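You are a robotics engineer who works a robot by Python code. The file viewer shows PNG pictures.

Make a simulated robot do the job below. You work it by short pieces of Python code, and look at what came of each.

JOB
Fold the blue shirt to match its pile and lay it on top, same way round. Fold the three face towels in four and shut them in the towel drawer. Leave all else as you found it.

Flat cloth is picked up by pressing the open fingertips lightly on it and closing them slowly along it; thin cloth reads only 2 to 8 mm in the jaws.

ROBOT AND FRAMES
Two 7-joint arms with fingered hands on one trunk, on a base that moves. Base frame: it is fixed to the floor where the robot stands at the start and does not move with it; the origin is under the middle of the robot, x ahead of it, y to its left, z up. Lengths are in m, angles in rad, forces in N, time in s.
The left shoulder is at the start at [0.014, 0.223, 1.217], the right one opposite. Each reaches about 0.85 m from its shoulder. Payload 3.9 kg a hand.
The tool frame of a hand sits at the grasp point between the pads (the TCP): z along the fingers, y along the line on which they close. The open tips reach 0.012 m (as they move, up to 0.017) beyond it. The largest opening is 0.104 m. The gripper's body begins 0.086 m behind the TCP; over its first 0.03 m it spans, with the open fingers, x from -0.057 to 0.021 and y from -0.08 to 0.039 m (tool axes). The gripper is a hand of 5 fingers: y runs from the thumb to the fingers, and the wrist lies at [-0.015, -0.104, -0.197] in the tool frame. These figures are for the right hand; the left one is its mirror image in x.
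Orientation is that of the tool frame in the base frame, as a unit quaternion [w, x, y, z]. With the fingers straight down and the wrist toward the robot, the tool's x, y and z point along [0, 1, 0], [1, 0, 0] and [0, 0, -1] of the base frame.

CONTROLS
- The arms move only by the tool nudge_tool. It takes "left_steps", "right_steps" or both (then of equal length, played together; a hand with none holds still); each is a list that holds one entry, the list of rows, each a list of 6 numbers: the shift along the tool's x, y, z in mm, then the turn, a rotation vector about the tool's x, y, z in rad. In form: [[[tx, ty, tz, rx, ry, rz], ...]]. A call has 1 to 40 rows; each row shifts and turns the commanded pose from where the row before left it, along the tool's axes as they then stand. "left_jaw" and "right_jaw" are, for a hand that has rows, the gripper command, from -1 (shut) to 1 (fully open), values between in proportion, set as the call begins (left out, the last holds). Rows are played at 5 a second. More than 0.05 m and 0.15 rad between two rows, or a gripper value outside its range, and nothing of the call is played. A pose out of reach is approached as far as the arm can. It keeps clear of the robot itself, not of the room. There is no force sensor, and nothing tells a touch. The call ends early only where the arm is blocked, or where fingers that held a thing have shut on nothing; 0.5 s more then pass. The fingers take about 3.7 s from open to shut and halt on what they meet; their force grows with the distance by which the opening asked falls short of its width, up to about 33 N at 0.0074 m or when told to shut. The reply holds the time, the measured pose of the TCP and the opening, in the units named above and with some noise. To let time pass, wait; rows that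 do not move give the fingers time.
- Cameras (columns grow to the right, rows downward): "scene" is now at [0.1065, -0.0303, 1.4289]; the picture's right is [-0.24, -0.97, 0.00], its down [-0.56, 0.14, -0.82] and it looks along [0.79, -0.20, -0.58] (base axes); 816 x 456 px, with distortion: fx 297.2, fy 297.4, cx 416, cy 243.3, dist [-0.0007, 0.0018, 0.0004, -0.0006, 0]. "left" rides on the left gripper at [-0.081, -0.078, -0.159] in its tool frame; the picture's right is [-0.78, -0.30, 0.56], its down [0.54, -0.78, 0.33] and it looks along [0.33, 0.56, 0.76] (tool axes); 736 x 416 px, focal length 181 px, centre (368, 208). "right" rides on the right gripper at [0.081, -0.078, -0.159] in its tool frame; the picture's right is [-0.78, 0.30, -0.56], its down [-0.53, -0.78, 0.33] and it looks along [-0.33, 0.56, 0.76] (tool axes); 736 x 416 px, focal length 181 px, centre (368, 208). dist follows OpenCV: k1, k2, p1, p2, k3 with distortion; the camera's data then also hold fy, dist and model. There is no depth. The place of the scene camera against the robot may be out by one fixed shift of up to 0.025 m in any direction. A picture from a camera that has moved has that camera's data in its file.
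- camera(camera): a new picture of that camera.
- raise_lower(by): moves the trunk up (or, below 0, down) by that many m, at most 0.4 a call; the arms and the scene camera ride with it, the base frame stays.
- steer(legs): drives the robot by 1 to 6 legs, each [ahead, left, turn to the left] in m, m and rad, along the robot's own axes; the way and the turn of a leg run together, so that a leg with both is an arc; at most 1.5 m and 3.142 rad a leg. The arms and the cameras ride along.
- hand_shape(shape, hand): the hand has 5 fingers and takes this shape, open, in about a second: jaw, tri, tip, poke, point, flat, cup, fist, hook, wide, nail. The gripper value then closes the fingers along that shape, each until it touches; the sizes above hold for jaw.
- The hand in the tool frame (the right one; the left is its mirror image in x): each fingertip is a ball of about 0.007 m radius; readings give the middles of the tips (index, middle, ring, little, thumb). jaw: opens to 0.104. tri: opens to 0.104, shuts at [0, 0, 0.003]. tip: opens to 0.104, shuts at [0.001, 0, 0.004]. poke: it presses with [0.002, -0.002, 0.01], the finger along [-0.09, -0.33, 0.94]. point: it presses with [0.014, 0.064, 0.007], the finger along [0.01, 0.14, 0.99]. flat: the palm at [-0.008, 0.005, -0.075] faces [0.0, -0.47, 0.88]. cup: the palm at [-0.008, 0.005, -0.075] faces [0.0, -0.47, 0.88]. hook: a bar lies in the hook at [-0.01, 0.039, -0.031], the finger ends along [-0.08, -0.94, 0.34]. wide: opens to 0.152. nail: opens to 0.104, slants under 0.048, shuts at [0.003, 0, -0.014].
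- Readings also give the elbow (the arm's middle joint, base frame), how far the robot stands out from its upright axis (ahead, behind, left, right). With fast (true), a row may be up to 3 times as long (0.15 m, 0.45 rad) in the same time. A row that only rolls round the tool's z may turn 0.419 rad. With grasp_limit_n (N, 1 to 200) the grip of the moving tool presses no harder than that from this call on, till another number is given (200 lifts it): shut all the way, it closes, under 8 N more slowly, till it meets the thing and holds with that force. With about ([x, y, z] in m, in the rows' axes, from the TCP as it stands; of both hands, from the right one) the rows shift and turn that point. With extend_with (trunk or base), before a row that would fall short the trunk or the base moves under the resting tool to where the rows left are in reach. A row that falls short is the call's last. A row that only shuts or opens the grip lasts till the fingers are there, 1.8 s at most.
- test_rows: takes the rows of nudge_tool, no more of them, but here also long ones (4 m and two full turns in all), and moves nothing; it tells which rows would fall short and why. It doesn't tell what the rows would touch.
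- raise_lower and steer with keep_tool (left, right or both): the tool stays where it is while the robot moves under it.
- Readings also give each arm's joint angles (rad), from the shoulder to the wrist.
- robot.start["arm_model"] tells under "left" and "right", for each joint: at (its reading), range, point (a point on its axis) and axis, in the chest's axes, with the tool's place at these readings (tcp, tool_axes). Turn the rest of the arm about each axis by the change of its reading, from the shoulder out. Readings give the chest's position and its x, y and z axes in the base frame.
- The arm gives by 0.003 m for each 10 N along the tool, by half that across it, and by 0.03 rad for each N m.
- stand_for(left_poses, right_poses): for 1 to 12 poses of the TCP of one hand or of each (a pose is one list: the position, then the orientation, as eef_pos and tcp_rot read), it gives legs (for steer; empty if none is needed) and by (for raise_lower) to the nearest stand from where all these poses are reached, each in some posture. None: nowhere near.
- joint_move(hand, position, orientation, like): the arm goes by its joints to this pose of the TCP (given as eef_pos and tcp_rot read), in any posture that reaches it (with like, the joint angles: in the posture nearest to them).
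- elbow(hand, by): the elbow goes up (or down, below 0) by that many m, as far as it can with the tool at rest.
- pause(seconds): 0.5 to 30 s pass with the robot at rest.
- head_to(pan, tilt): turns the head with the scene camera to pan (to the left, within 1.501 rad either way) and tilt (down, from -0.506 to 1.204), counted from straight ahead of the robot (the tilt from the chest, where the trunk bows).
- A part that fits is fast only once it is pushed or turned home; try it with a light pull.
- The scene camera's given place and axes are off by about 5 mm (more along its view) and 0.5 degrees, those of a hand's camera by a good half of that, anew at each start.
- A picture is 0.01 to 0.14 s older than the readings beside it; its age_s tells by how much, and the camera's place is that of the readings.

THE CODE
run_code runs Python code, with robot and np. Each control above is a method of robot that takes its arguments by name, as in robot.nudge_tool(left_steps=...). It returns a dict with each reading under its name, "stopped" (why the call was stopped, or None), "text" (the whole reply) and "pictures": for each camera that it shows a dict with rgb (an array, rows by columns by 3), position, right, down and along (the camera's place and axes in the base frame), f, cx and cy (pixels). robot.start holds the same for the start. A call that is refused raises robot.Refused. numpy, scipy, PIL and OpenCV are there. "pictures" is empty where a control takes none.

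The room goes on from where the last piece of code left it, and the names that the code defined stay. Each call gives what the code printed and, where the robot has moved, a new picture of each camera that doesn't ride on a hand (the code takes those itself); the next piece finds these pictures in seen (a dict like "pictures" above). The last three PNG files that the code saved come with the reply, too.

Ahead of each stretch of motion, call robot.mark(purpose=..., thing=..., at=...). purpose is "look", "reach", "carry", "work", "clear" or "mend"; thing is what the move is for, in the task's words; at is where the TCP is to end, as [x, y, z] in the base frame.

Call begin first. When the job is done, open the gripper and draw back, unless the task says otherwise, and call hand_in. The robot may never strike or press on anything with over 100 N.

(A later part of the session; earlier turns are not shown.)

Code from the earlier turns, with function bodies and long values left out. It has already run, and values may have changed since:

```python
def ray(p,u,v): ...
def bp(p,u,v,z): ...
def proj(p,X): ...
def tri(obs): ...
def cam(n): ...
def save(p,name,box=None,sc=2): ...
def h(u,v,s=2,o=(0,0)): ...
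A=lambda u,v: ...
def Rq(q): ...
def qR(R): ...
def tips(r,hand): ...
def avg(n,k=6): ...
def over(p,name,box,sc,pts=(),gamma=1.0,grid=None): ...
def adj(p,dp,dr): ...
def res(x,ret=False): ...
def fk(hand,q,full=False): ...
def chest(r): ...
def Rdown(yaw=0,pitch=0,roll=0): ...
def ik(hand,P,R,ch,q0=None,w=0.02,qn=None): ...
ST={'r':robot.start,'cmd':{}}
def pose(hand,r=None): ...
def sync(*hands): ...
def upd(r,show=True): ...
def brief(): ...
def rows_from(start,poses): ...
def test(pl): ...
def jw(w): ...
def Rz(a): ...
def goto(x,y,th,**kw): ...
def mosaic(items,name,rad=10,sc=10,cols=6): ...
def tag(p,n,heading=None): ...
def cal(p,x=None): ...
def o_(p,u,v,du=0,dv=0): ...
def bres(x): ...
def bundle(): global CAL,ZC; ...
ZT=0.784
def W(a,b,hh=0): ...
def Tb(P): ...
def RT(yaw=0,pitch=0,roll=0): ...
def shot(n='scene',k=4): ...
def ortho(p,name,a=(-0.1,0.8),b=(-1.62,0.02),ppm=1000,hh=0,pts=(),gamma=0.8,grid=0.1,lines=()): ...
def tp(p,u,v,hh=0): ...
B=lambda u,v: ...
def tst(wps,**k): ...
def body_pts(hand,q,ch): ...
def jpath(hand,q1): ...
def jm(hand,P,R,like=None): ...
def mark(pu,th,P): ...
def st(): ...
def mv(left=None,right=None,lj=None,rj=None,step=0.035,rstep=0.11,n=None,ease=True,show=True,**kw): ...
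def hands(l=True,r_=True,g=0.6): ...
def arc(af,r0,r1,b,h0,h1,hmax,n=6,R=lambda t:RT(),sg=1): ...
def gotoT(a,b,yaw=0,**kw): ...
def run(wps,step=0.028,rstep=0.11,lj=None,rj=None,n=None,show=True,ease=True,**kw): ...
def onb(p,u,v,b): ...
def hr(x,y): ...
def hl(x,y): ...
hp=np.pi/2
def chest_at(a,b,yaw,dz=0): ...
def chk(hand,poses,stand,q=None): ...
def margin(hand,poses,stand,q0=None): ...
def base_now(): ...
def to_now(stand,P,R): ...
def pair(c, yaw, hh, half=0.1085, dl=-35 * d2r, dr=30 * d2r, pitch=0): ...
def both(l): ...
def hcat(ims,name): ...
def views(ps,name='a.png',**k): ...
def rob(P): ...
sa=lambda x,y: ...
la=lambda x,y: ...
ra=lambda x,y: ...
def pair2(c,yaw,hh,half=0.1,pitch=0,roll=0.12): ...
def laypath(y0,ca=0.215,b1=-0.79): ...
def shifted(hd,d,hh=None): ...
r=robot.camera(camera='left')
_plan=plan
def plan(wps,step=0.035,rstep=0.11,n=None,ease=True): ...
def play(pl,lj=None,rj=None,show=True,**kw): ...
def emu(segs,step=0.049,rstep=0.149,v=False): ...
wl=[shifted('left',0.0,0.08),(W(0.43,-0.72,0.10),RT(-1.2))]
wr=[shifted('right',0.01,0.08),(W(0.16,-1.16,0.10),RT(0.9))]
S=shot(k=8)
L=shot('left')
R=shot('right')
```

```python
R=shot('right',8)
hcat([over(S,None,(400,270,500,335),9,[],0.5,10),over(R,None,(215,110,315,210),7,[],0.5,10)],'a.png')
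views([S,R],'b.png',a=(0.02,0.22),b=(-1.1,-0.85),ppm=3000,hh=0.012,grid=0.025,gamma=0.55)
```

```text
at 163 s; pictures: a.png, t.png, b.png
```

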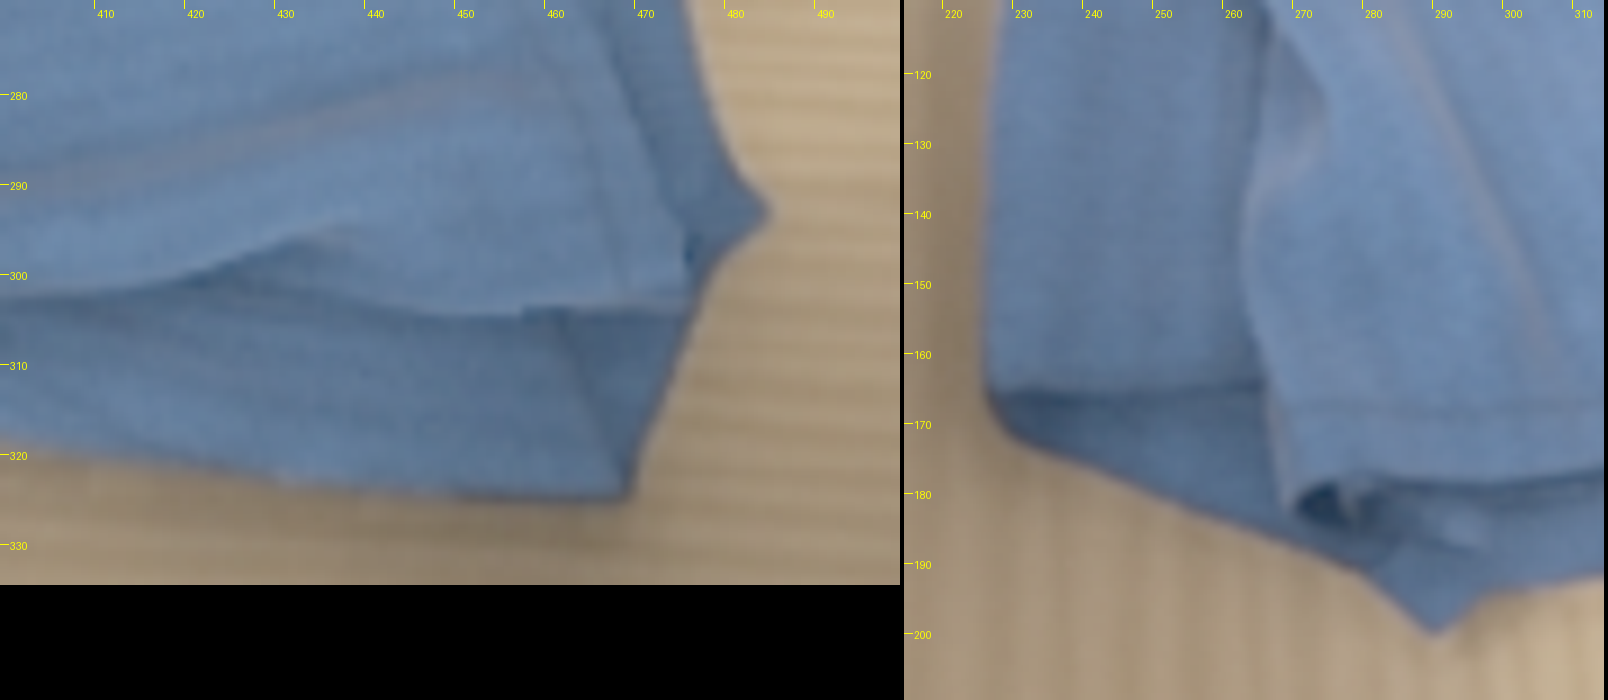

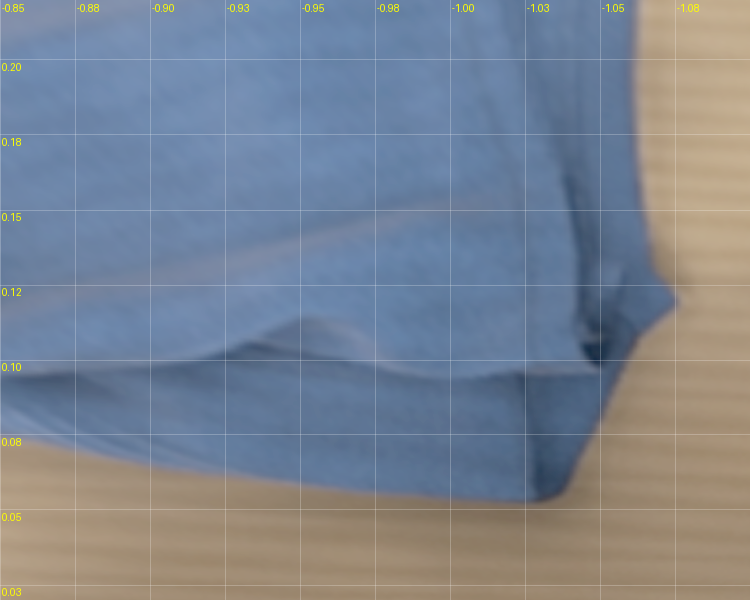

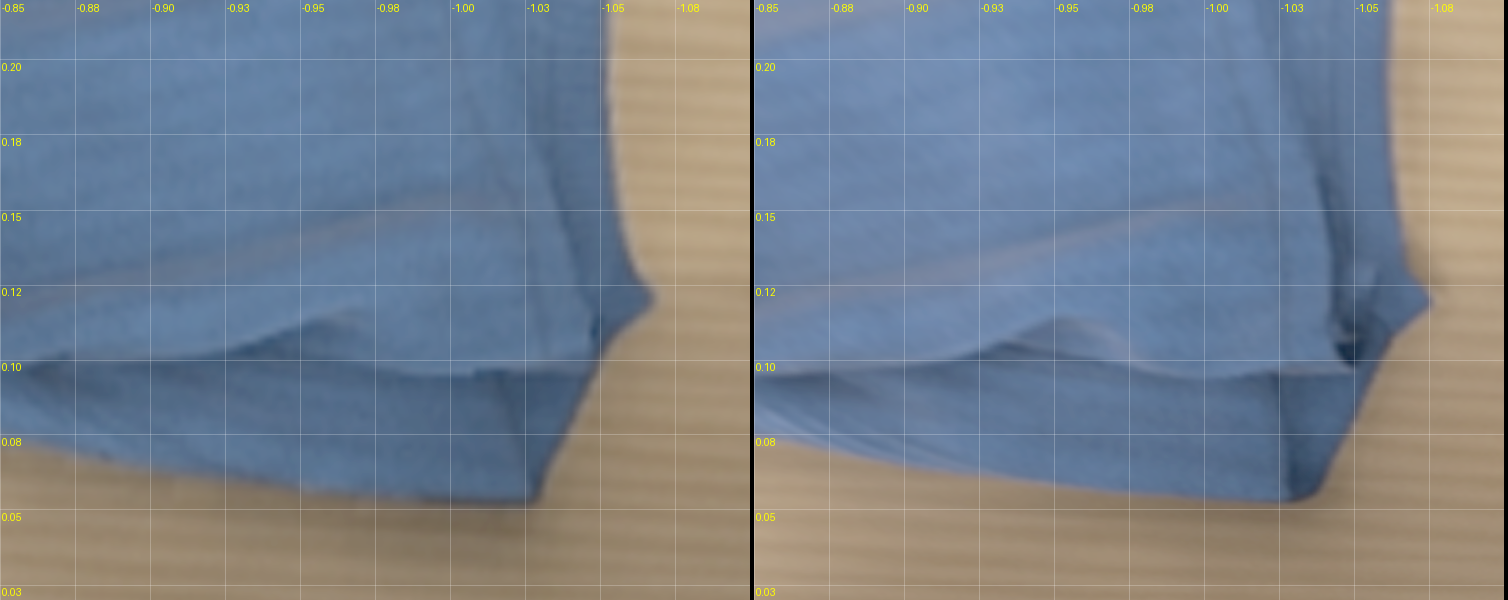

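```python
gL=(0.412,-0.912); gR=(0.1125,-1.018)
wl=[(W(*gL,0.05),RT(-hp+0.15)),(W(*gL,0.010),RT(-hp+0.15))]
wr=[(W(*gR,0.055),RT(0.1)),(W(*gR,0.0152),RT(0.1))]
mark('mend','blue shirt',wr[-1][0])
run({'left':wl[:1],'right':wr[:1]},step=0.035,rstep=0.12,lj=0.046,rj=0.04,show=False)
run({'left':wl[1:],'right':wr[1:]},step=0.014)
hands()
```

```text
t 167.4
left T [ 0.4116 -0.9119  0.0116] err [-0.4  0.1  1.6] rot [ 0.    -0.002 -0.002] w 0.0465 tips h [6.9, 7.5, 11.7, 23.2, 8.6]
right T [ 0.1131 -1.018   0.0154] err [0.6 0.  0.2] rot [-0.001  0.004  0.002] w 0.0411 tips h [11.2, 12.6, 15.3, 27.6, 12.2]
at 168 s; pictures: scene, h.png
```

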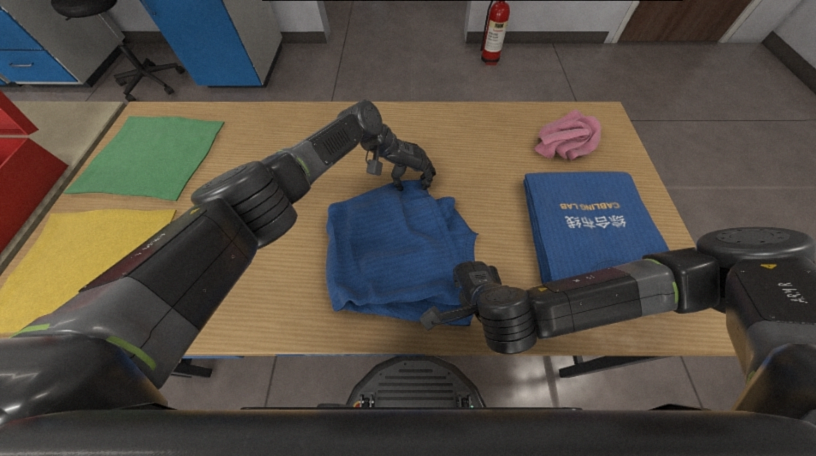

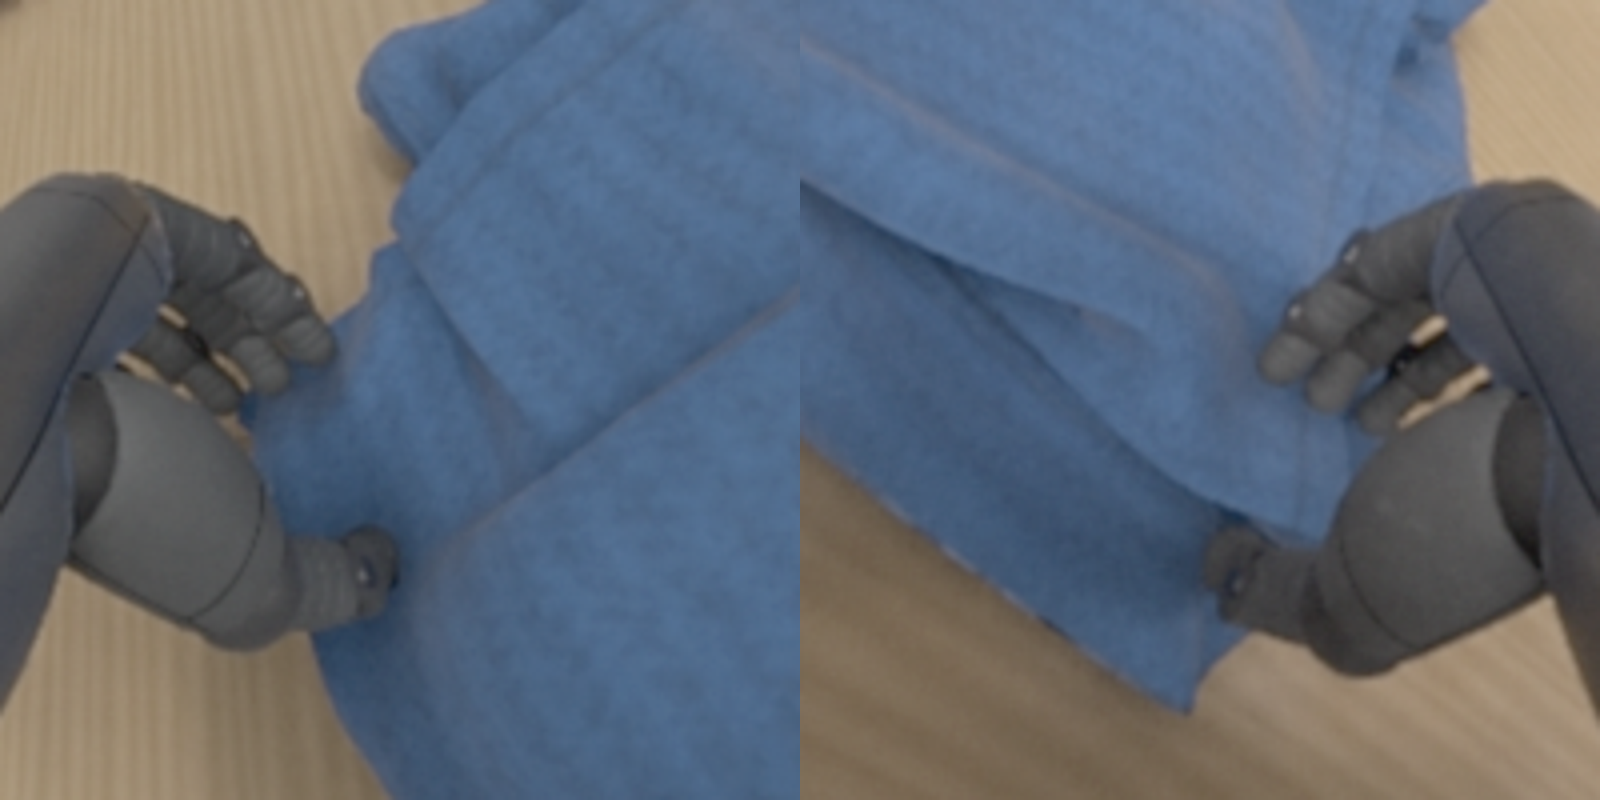

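```python
mv([shifted('left',-0.022)],[shifted('right',0.0,0.0145)],n=8,ease=False,lj=0,rj=0)
def up(hd,da,db,hh):
    P,R=ST['cmd'][hd]; t=Tb(P); return W(t[0]+da,t[1]+db,hh),R
run({'left':[up('left',-0.003,0.015,0.055)],'right':[up('right',0,0.025,0.065)]},step=0.02)
S=shot();L=shot('left');R=shot('right'); over(L,'l.png',(250,0,650,330),3,[],0.6); over(R,'r.png',(136,0,536,330),3,[],0.6)
```

```text
t 169.8
left T [ 0.4088 -0.8908  0.0128] err [ 0.1 -0.5  2.8] rot [-0.002 -0.002 -0.002] w 0.0 tips h [7.4, 7.8, 12.2, 24.4, 8.9]
right T [ 0.1135 -1.0184  0.0156] err [ 1.  -0.4  1.1] rot [-0.001  0.004  0.002] w 0.0 tips h [11.6, 11.5, 16.1, 27.3, 10.3]
t 171.6
left T [ 0.4057 -0.8741  0.0555] err [-0.   1.1  0.5] rot [ 0.    -0.002 -0.002] w 0.0 tips h [50.7, 49.8, 54.9, 67.1, 51.1]
right T [ 0.1133 -0.9929  0.0649] err [ 0.8  0.1 -0.1] rot [-0.001  0.004  0.005] w 0.0 tips h [60.3, 60.9, 65.4, 76.6, 62.3]
at 173 s; pictures: scene, l.png, r.png
```

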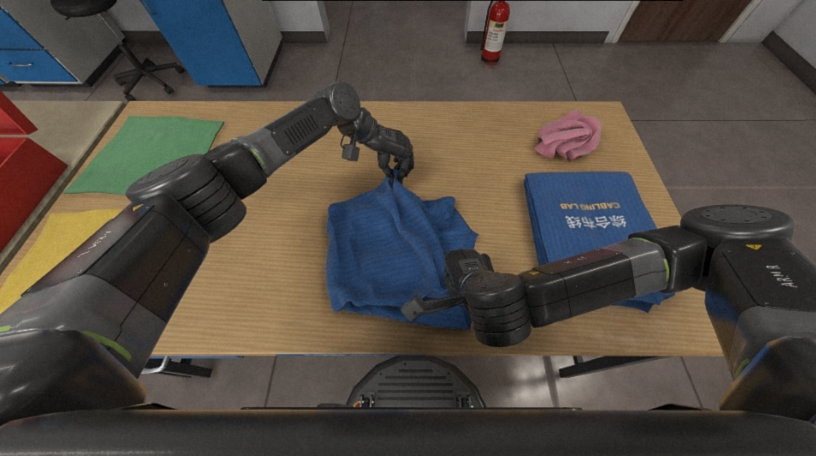

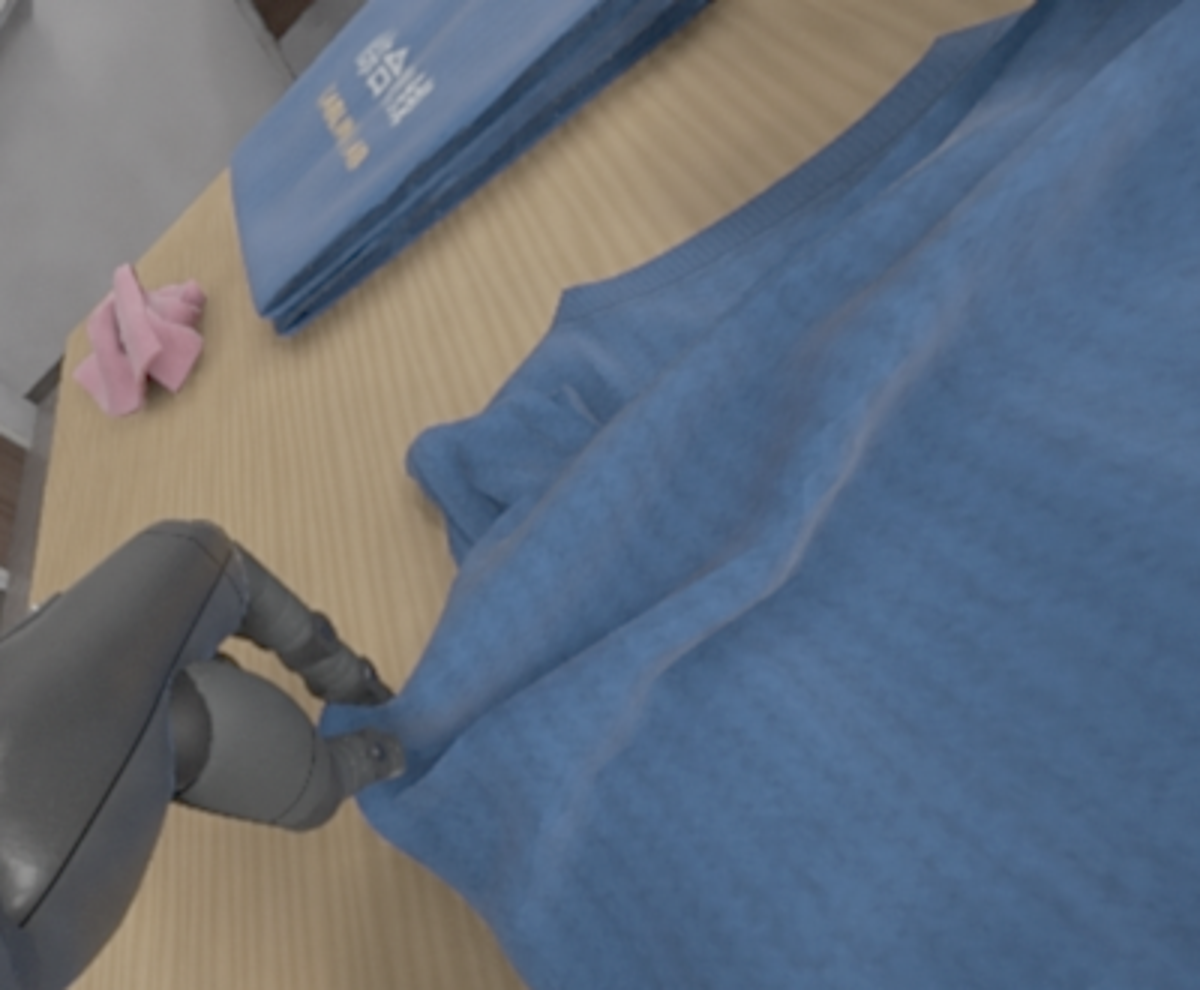

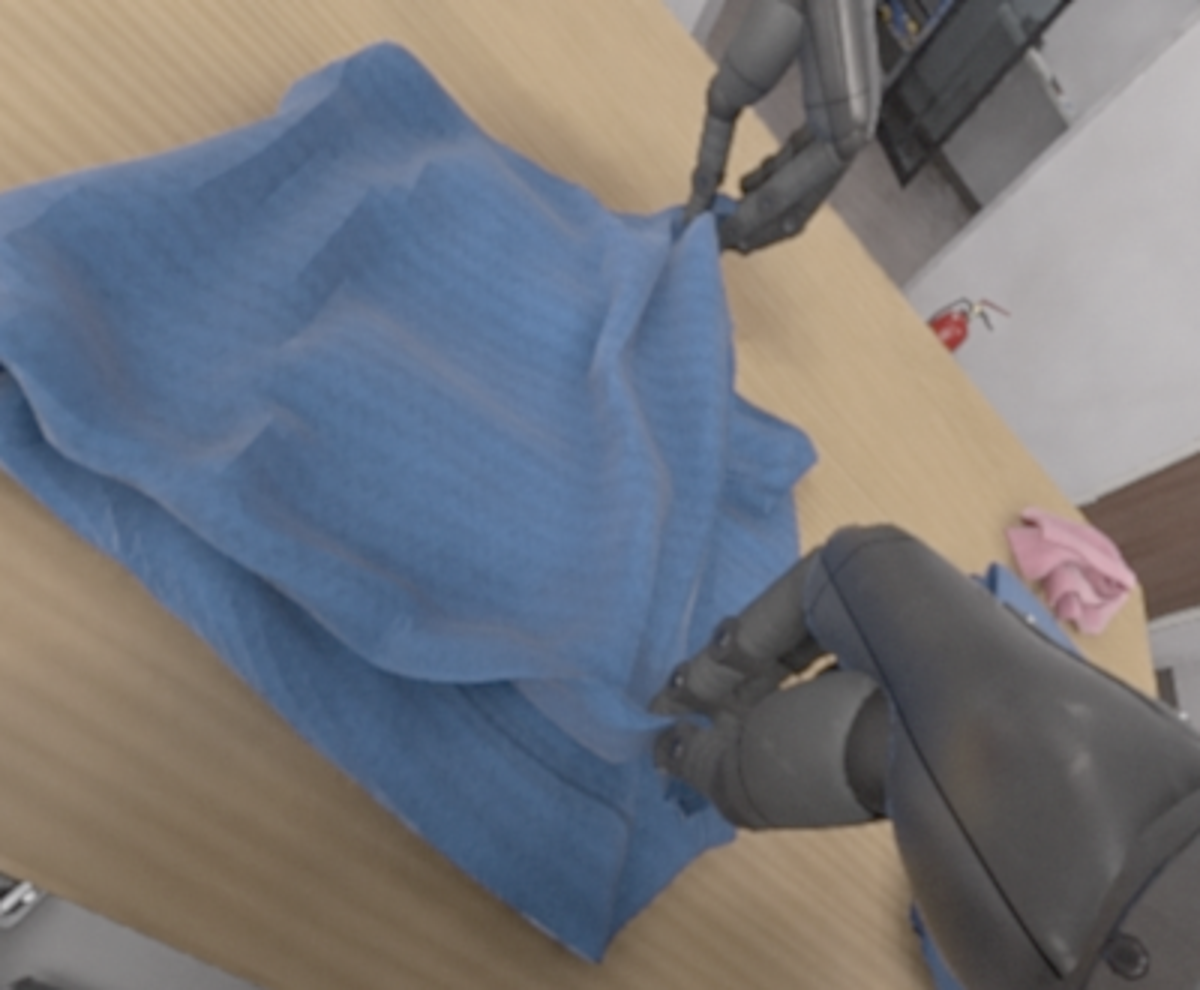

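```python
mark('mend','blue shirt',W(0.38,-0.45,0.025))
run({'left':[(W(0.40,-0.86,0.14),RT(-hp+0.1)),(W(0.395,-0.84,0.2),RT(-hp+0.05))],'right':[(W(0.10,-0.95,0.15),RT(0.1)),(W(0.085,-0.86,0.215),RT(0.2))]},step=0.03)
gotoT(-0.19,-0.60,0); st()
S=shot();L=shot('left');R=shot('right'); save(L,'l.png');save(R,'r.png'); ortho(S,'a.png',a=(-0.05,0.55),b=(-1.25,-0.3),ppm=1400,hh=0.005,grid=0.05,gamma=0.65)
```

```text
t 175.9
left T [ 0.395  -0.8392  0.2002] err [0.  0.8 0.2] rot [-0.002  0.    -0.002] w 0.0 tips h [195.4, 194.5, 198.6, 211.7, 195.8]
right T [ 0.0856 -0.8599  0.2145] err [ 0.6  0.1 -0.5] rot [-0.     0.003  0.008] w 0.0 tips h [209.9, 210.5, 215.0, 226.2, 211.9]
t 179.1 stopped None base [0.464, -0.7768, -0.056] chest [0.4408, -0.7726, 1.2175] out [0.63, 0.35, 0.42, 0.29]
  left [1.0345, -0.729, 0.9847] w 0.0 err [0. 0. 0.] q [1.349, 0.415, -1.21, 1.072, 1.773, -1.304, -0.962] el [0.799, -0.457, 1.153]
  right [0.7246, -0.7322, 0.9984] w 0.0 err [0. 0. 0.] q [1.609, 0.042, -1.667, 2.342, 0.955, -1.803, 2.047] el [0.793, -1.013, 1.223]
robot T [-0.1902 -0.6005] 0.003499999999999996
left T [ 0.3764 -0.5188  0.2007] err [0. 0. 0.] rot [0. 0. 0.] w 0.0 tips h [195.9, 195.0, 199.1, 212.2, 196.3]
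right T [ 0.0673 -0.5405  0.2144] err [0. 0. 0.] rot [0. 0. 0.] w 0.0 tips h [209.8, 210.4, 214.9, 226.2, 211.8]
at 180 s; pictures: scene, l.png, r.png, a.png
```

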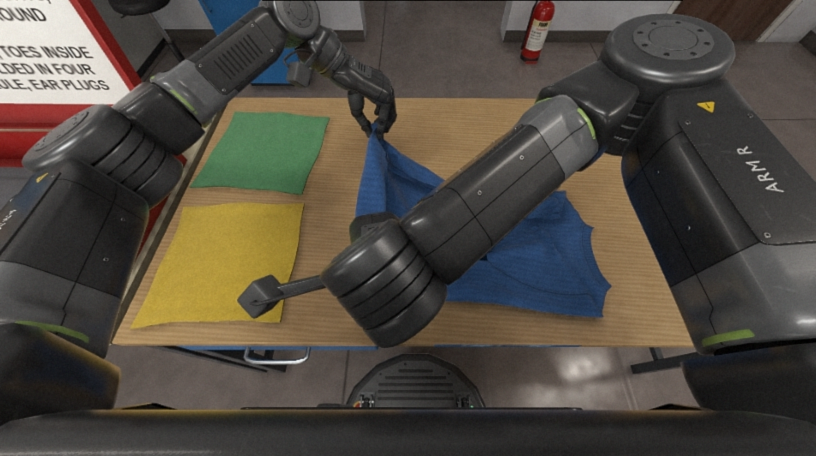

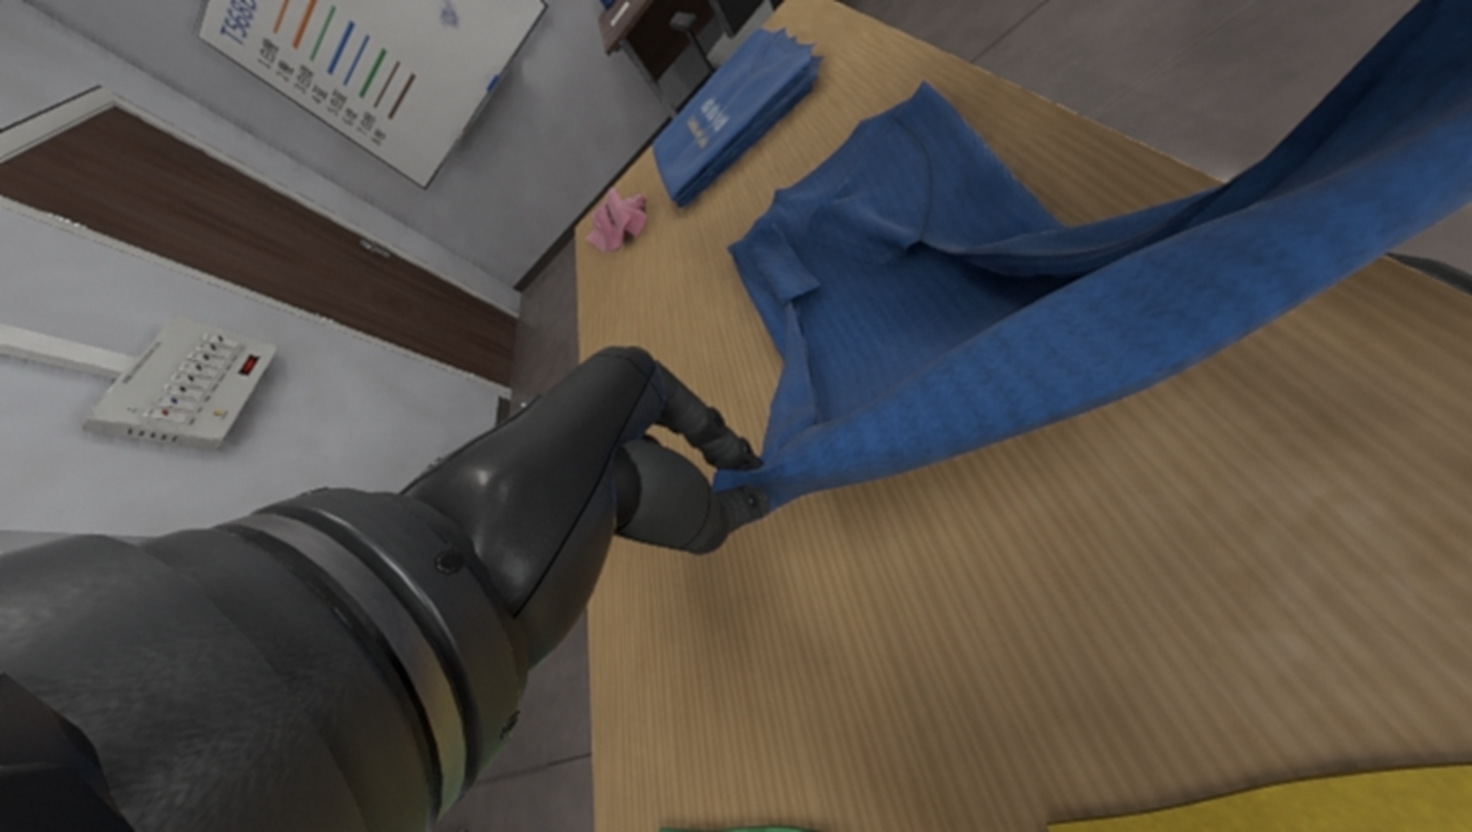

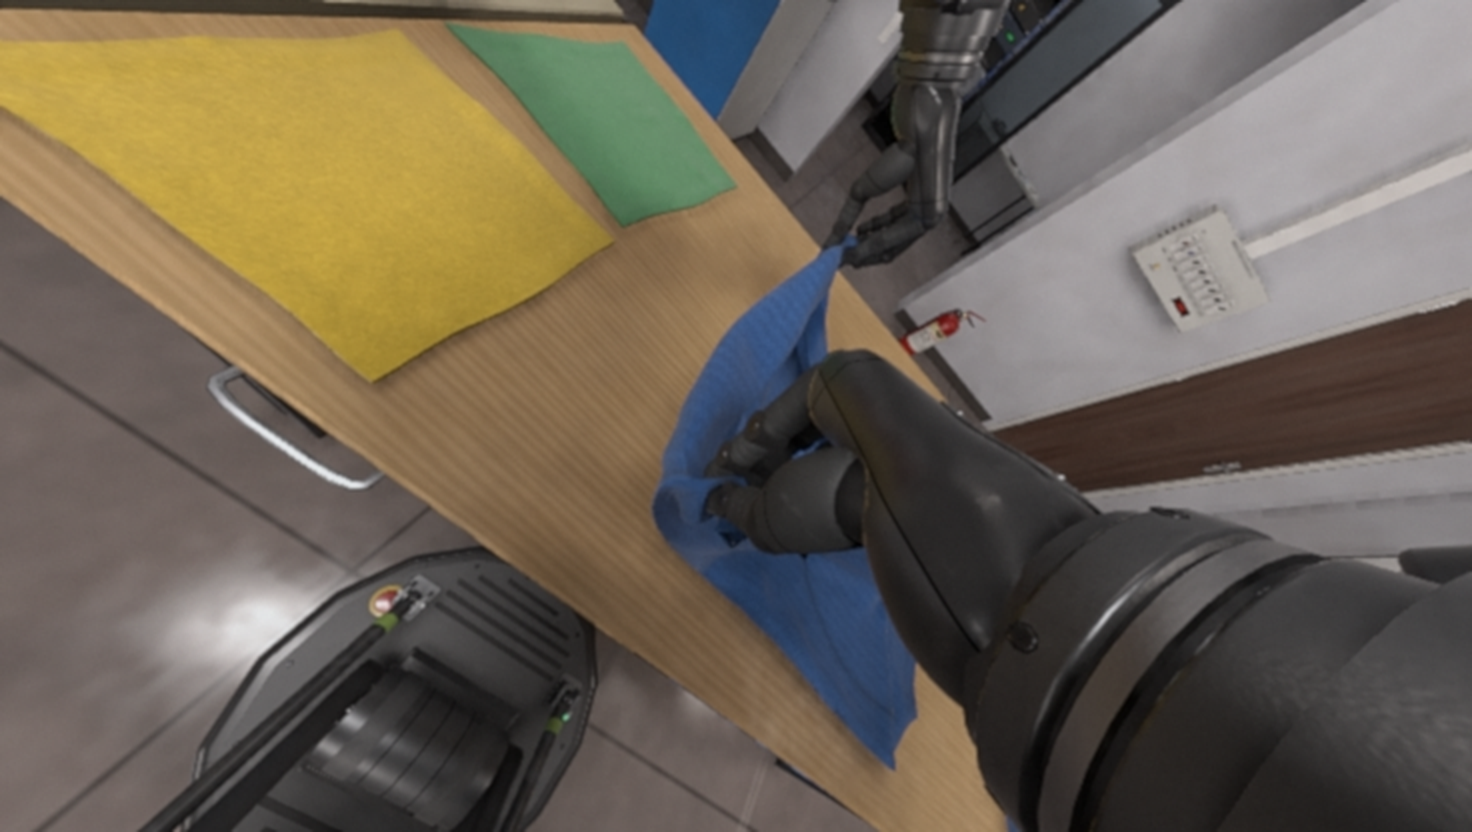

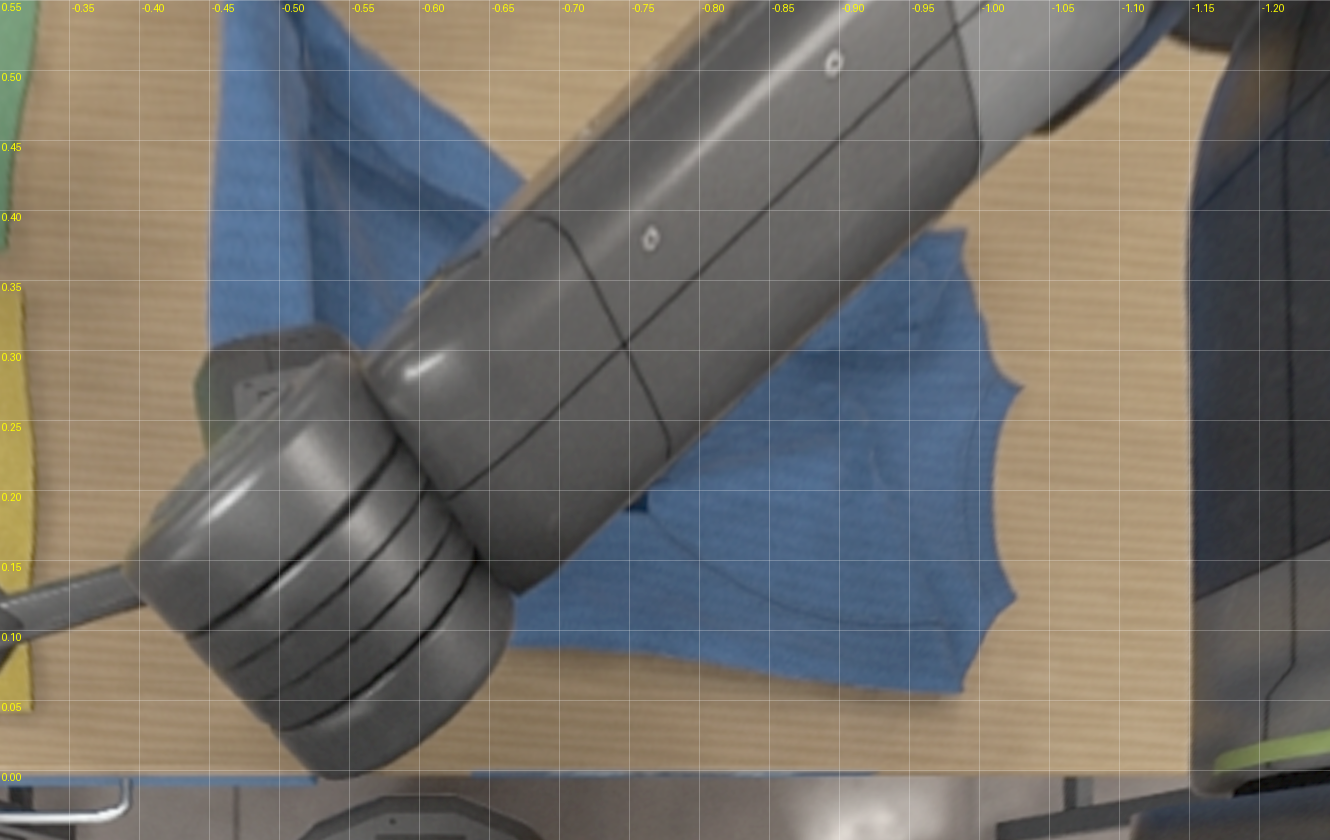

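```python
wl=[(W(0.38,-0.47,0.12),RT(-hp+0.03,-0.1)),(W(0.385,-0.425,0.024),RT(-hp,-0.3))]
wr=[(W(0.07,-0.475,0.125),RT(0.35)),(W(0.072,-0.41,0.022),RT(0.4))]
run({'left':wl,'right':wr},step=0.025)
S=shot();L=shot('left');R=shot('right'); save(L,'l.png');save(R,'r.png'); ortho(S,'a.png',a=(-0.05,0.55),b=(-1.25,-0.3),ppm=1400,hh=0.005,grid=0.05,gamma=0.65)
```

```text
NOT RUN: left hand would fall short: row 11 (row 11: the arm is stretched; short by 0.007 m and 0.017 rad; the last pose is in reach with the trunk moved by -0.1 m; with extend_with the robot looks for a place from which the rows are in reach)
Traceback (most recent call last):
  File "code69", line 4, in <module>
    run({'left':wl,'right':wr},step=0.025)
    ~~~^^^^^^^^^^^^^^^^^^^^^^^^^^^^^^^^^^^
  File "code29", line 6, in run
    print('NOT RUN:',' | '.join(l for l in rr['text'].split('\n') if 'fingertips at' not in l)); raise RuntimeError('out of reach')
                                                                                                 ^^^^^^^^^^^^^^^^^^^^^^^^^^^^^^^^^^
RuntimeError: out of reach
at 180 s; pictures: scene
```

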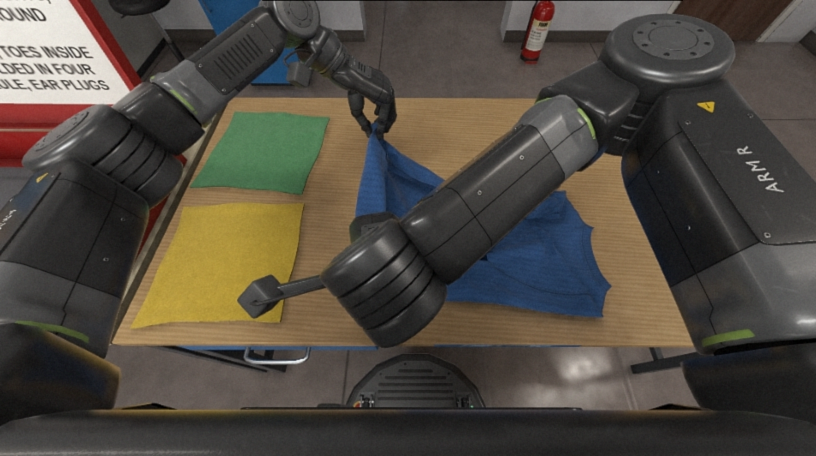

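```python
wl=[(W(0.38,-0.47,0.12),RT(-hp+0.15,-0.1)),(W(0.383,-0.425,0.024),RT(-hp+0.3,-0.2))]
run({'left':wl,'right':wr},step=0.025)
S=shot();L=shot('left');R=shot('right'); save(L,'l.png');save(R,'r.png'); ortho(S,'a.png',a=(-0.05,0.55),b=(-1.25,-0.3),ppm=1400,hh=0.005,grid=0.05,gamma=0.65)
```

```text
t 182.2
left T [ 0.3828 -0.4258  0.0238] err [-0.2 -0.8 -0.2] rot [ 0.    -0.    -0.003] w 0.0 tips h [20.1, 20.3, 23.1, 35.4, 17.2]
right T [ 0.0713 -0.4111  0.0227] err [-0.7 -1.1  0.7] rot [-0.003  0.002  0.002] w 0.0 tips h [18.1, 18.7, 23.3, 34.5, 20.1]
at 182 s; pictures: scene, l.png, r.png, a.png
```

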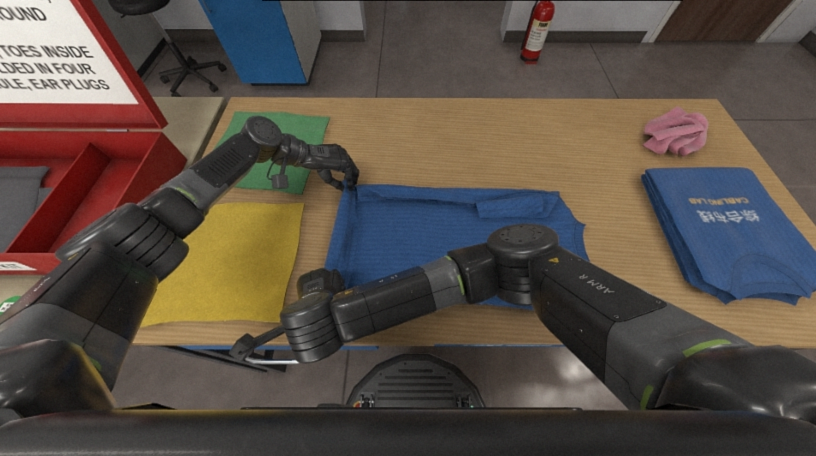

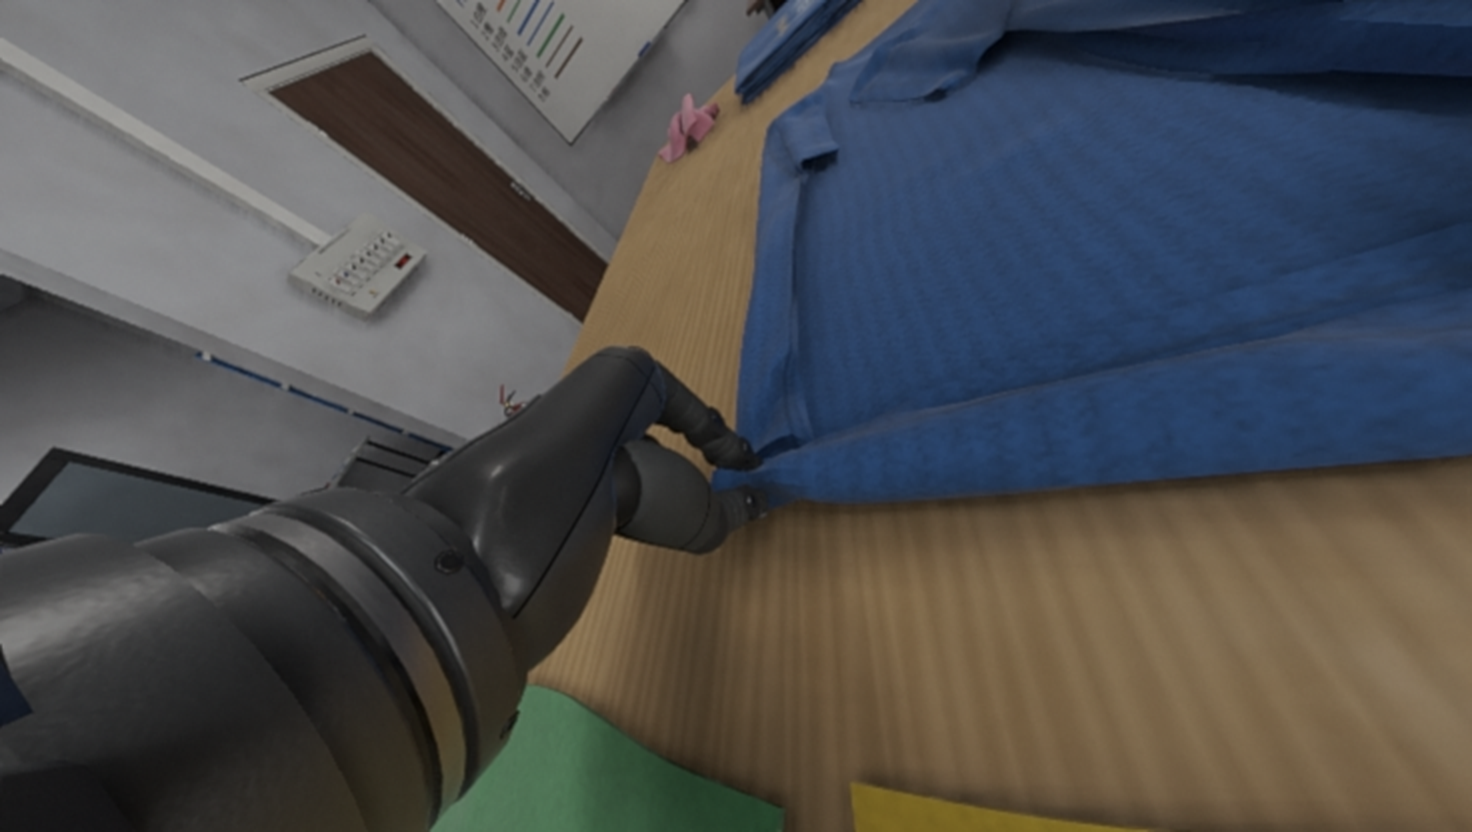

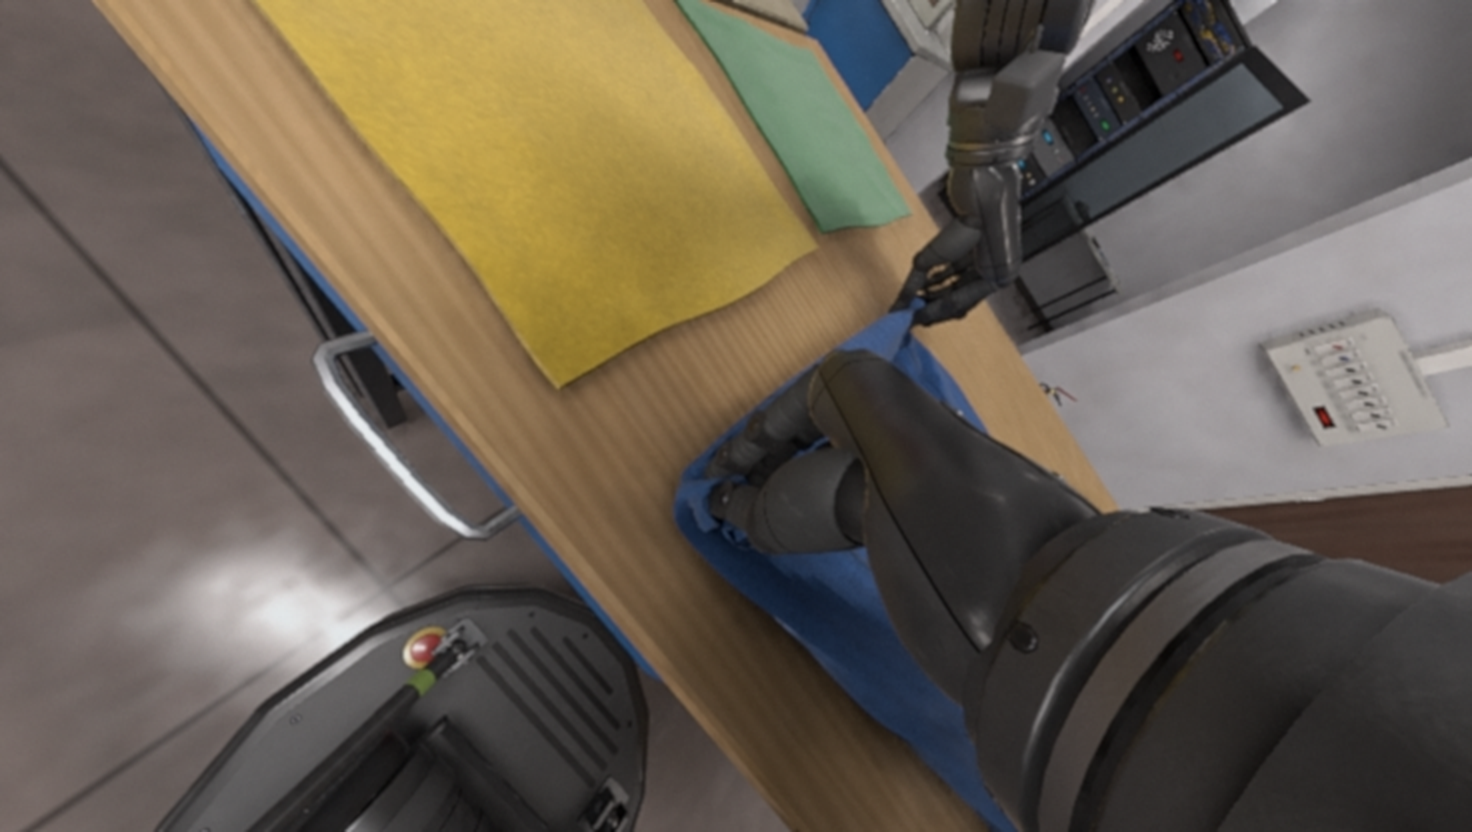

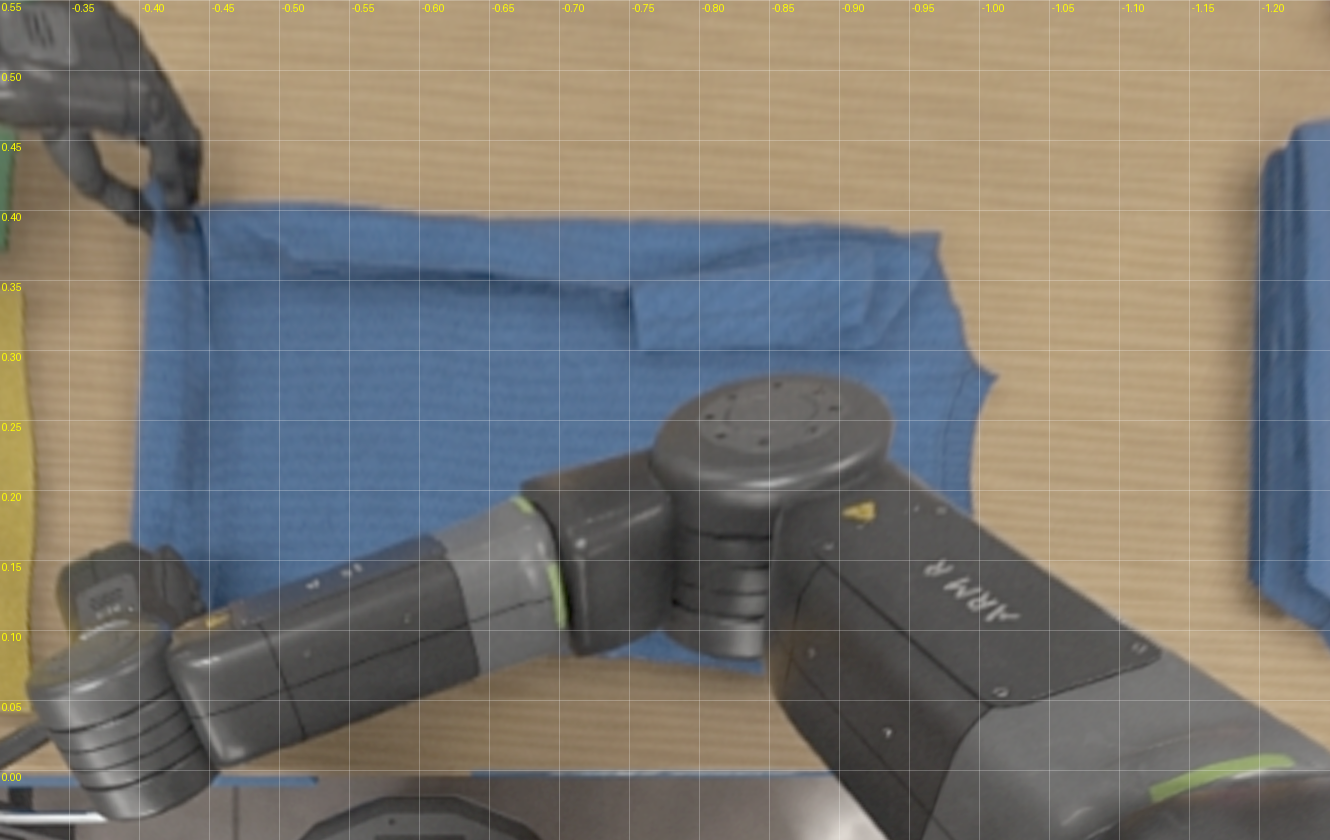

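```python
mv([up('left',0,0,0.028)],[up('right',0,0,0.026)],n=7,ease=False,lj=0.046,rj=0.046)
wl=[(W(0.372,-0.432,0.023),RT(-hp+0.3,0.25)),(W(0.365,-0.385,0.0225),RT(-hp+0.3,0.28)),(W(0.36,-0.335,0.022),RT(-hp+0.3,0.28)),(W(0.37,-0.32,0.07),RT(-hp+0.4,0.1))]
wr=[(W(0.075,-0.42,0.06),RT(0.5)),(W(0.08,-0.46,0.075),RT(0.8)),(W(0.08,-0.50,0.075),RT(1.1,-0.1)),(W(0.08,-0.51,0.06),RT(1.3,-0.2))]
run({'left':wl,'right':wr},step=0.02)
S=shot();L=shot('left');R=shot('right'); save(L,'l.png');save(R,'r.png'); ortho(S,'a.png',a=(-0.05,0.55),b=(-1.15,-0.25),ppm=1400,hh=0.005,grid=0.05,gamma=0.65)
```

```text
t 184.9
left T [ 0.3829 -0.4258  0.0281] err [-0.1 -0.8  0.1] rot [ 0.001 -0.002 -0.003] w 0.046 tips h [30.8, 30.3, 33.4, 45.9, 18.8]
right T [ 0.0716 -0.4109  0.0256] err [-0.4 -0.9 -0.4] rot [-0.003  0.002  0.   ] w 0.0463 tips h [21.6, 21.4, 25.7, 37.1, 22.4]
t 189.1
left T [ 0.3704 -0.3196  0.0704] err [0.4 0.4 0.4] rot [ 0.001  0.003 -0.002] w 0.0458 tips h [64.1, 63.4, 66.6, 78.6, 70.5]
right T [ 0.08   -0.5107  0.0605] err [ 0.  -0.7  0.5] rot [0.005 0.002 0.001] w 0.0463 tips h [62.7, 62.6, 66.6, 78.1, 51.1]
at 189 s; pictures: scene, l.png, r.png, a.png
```

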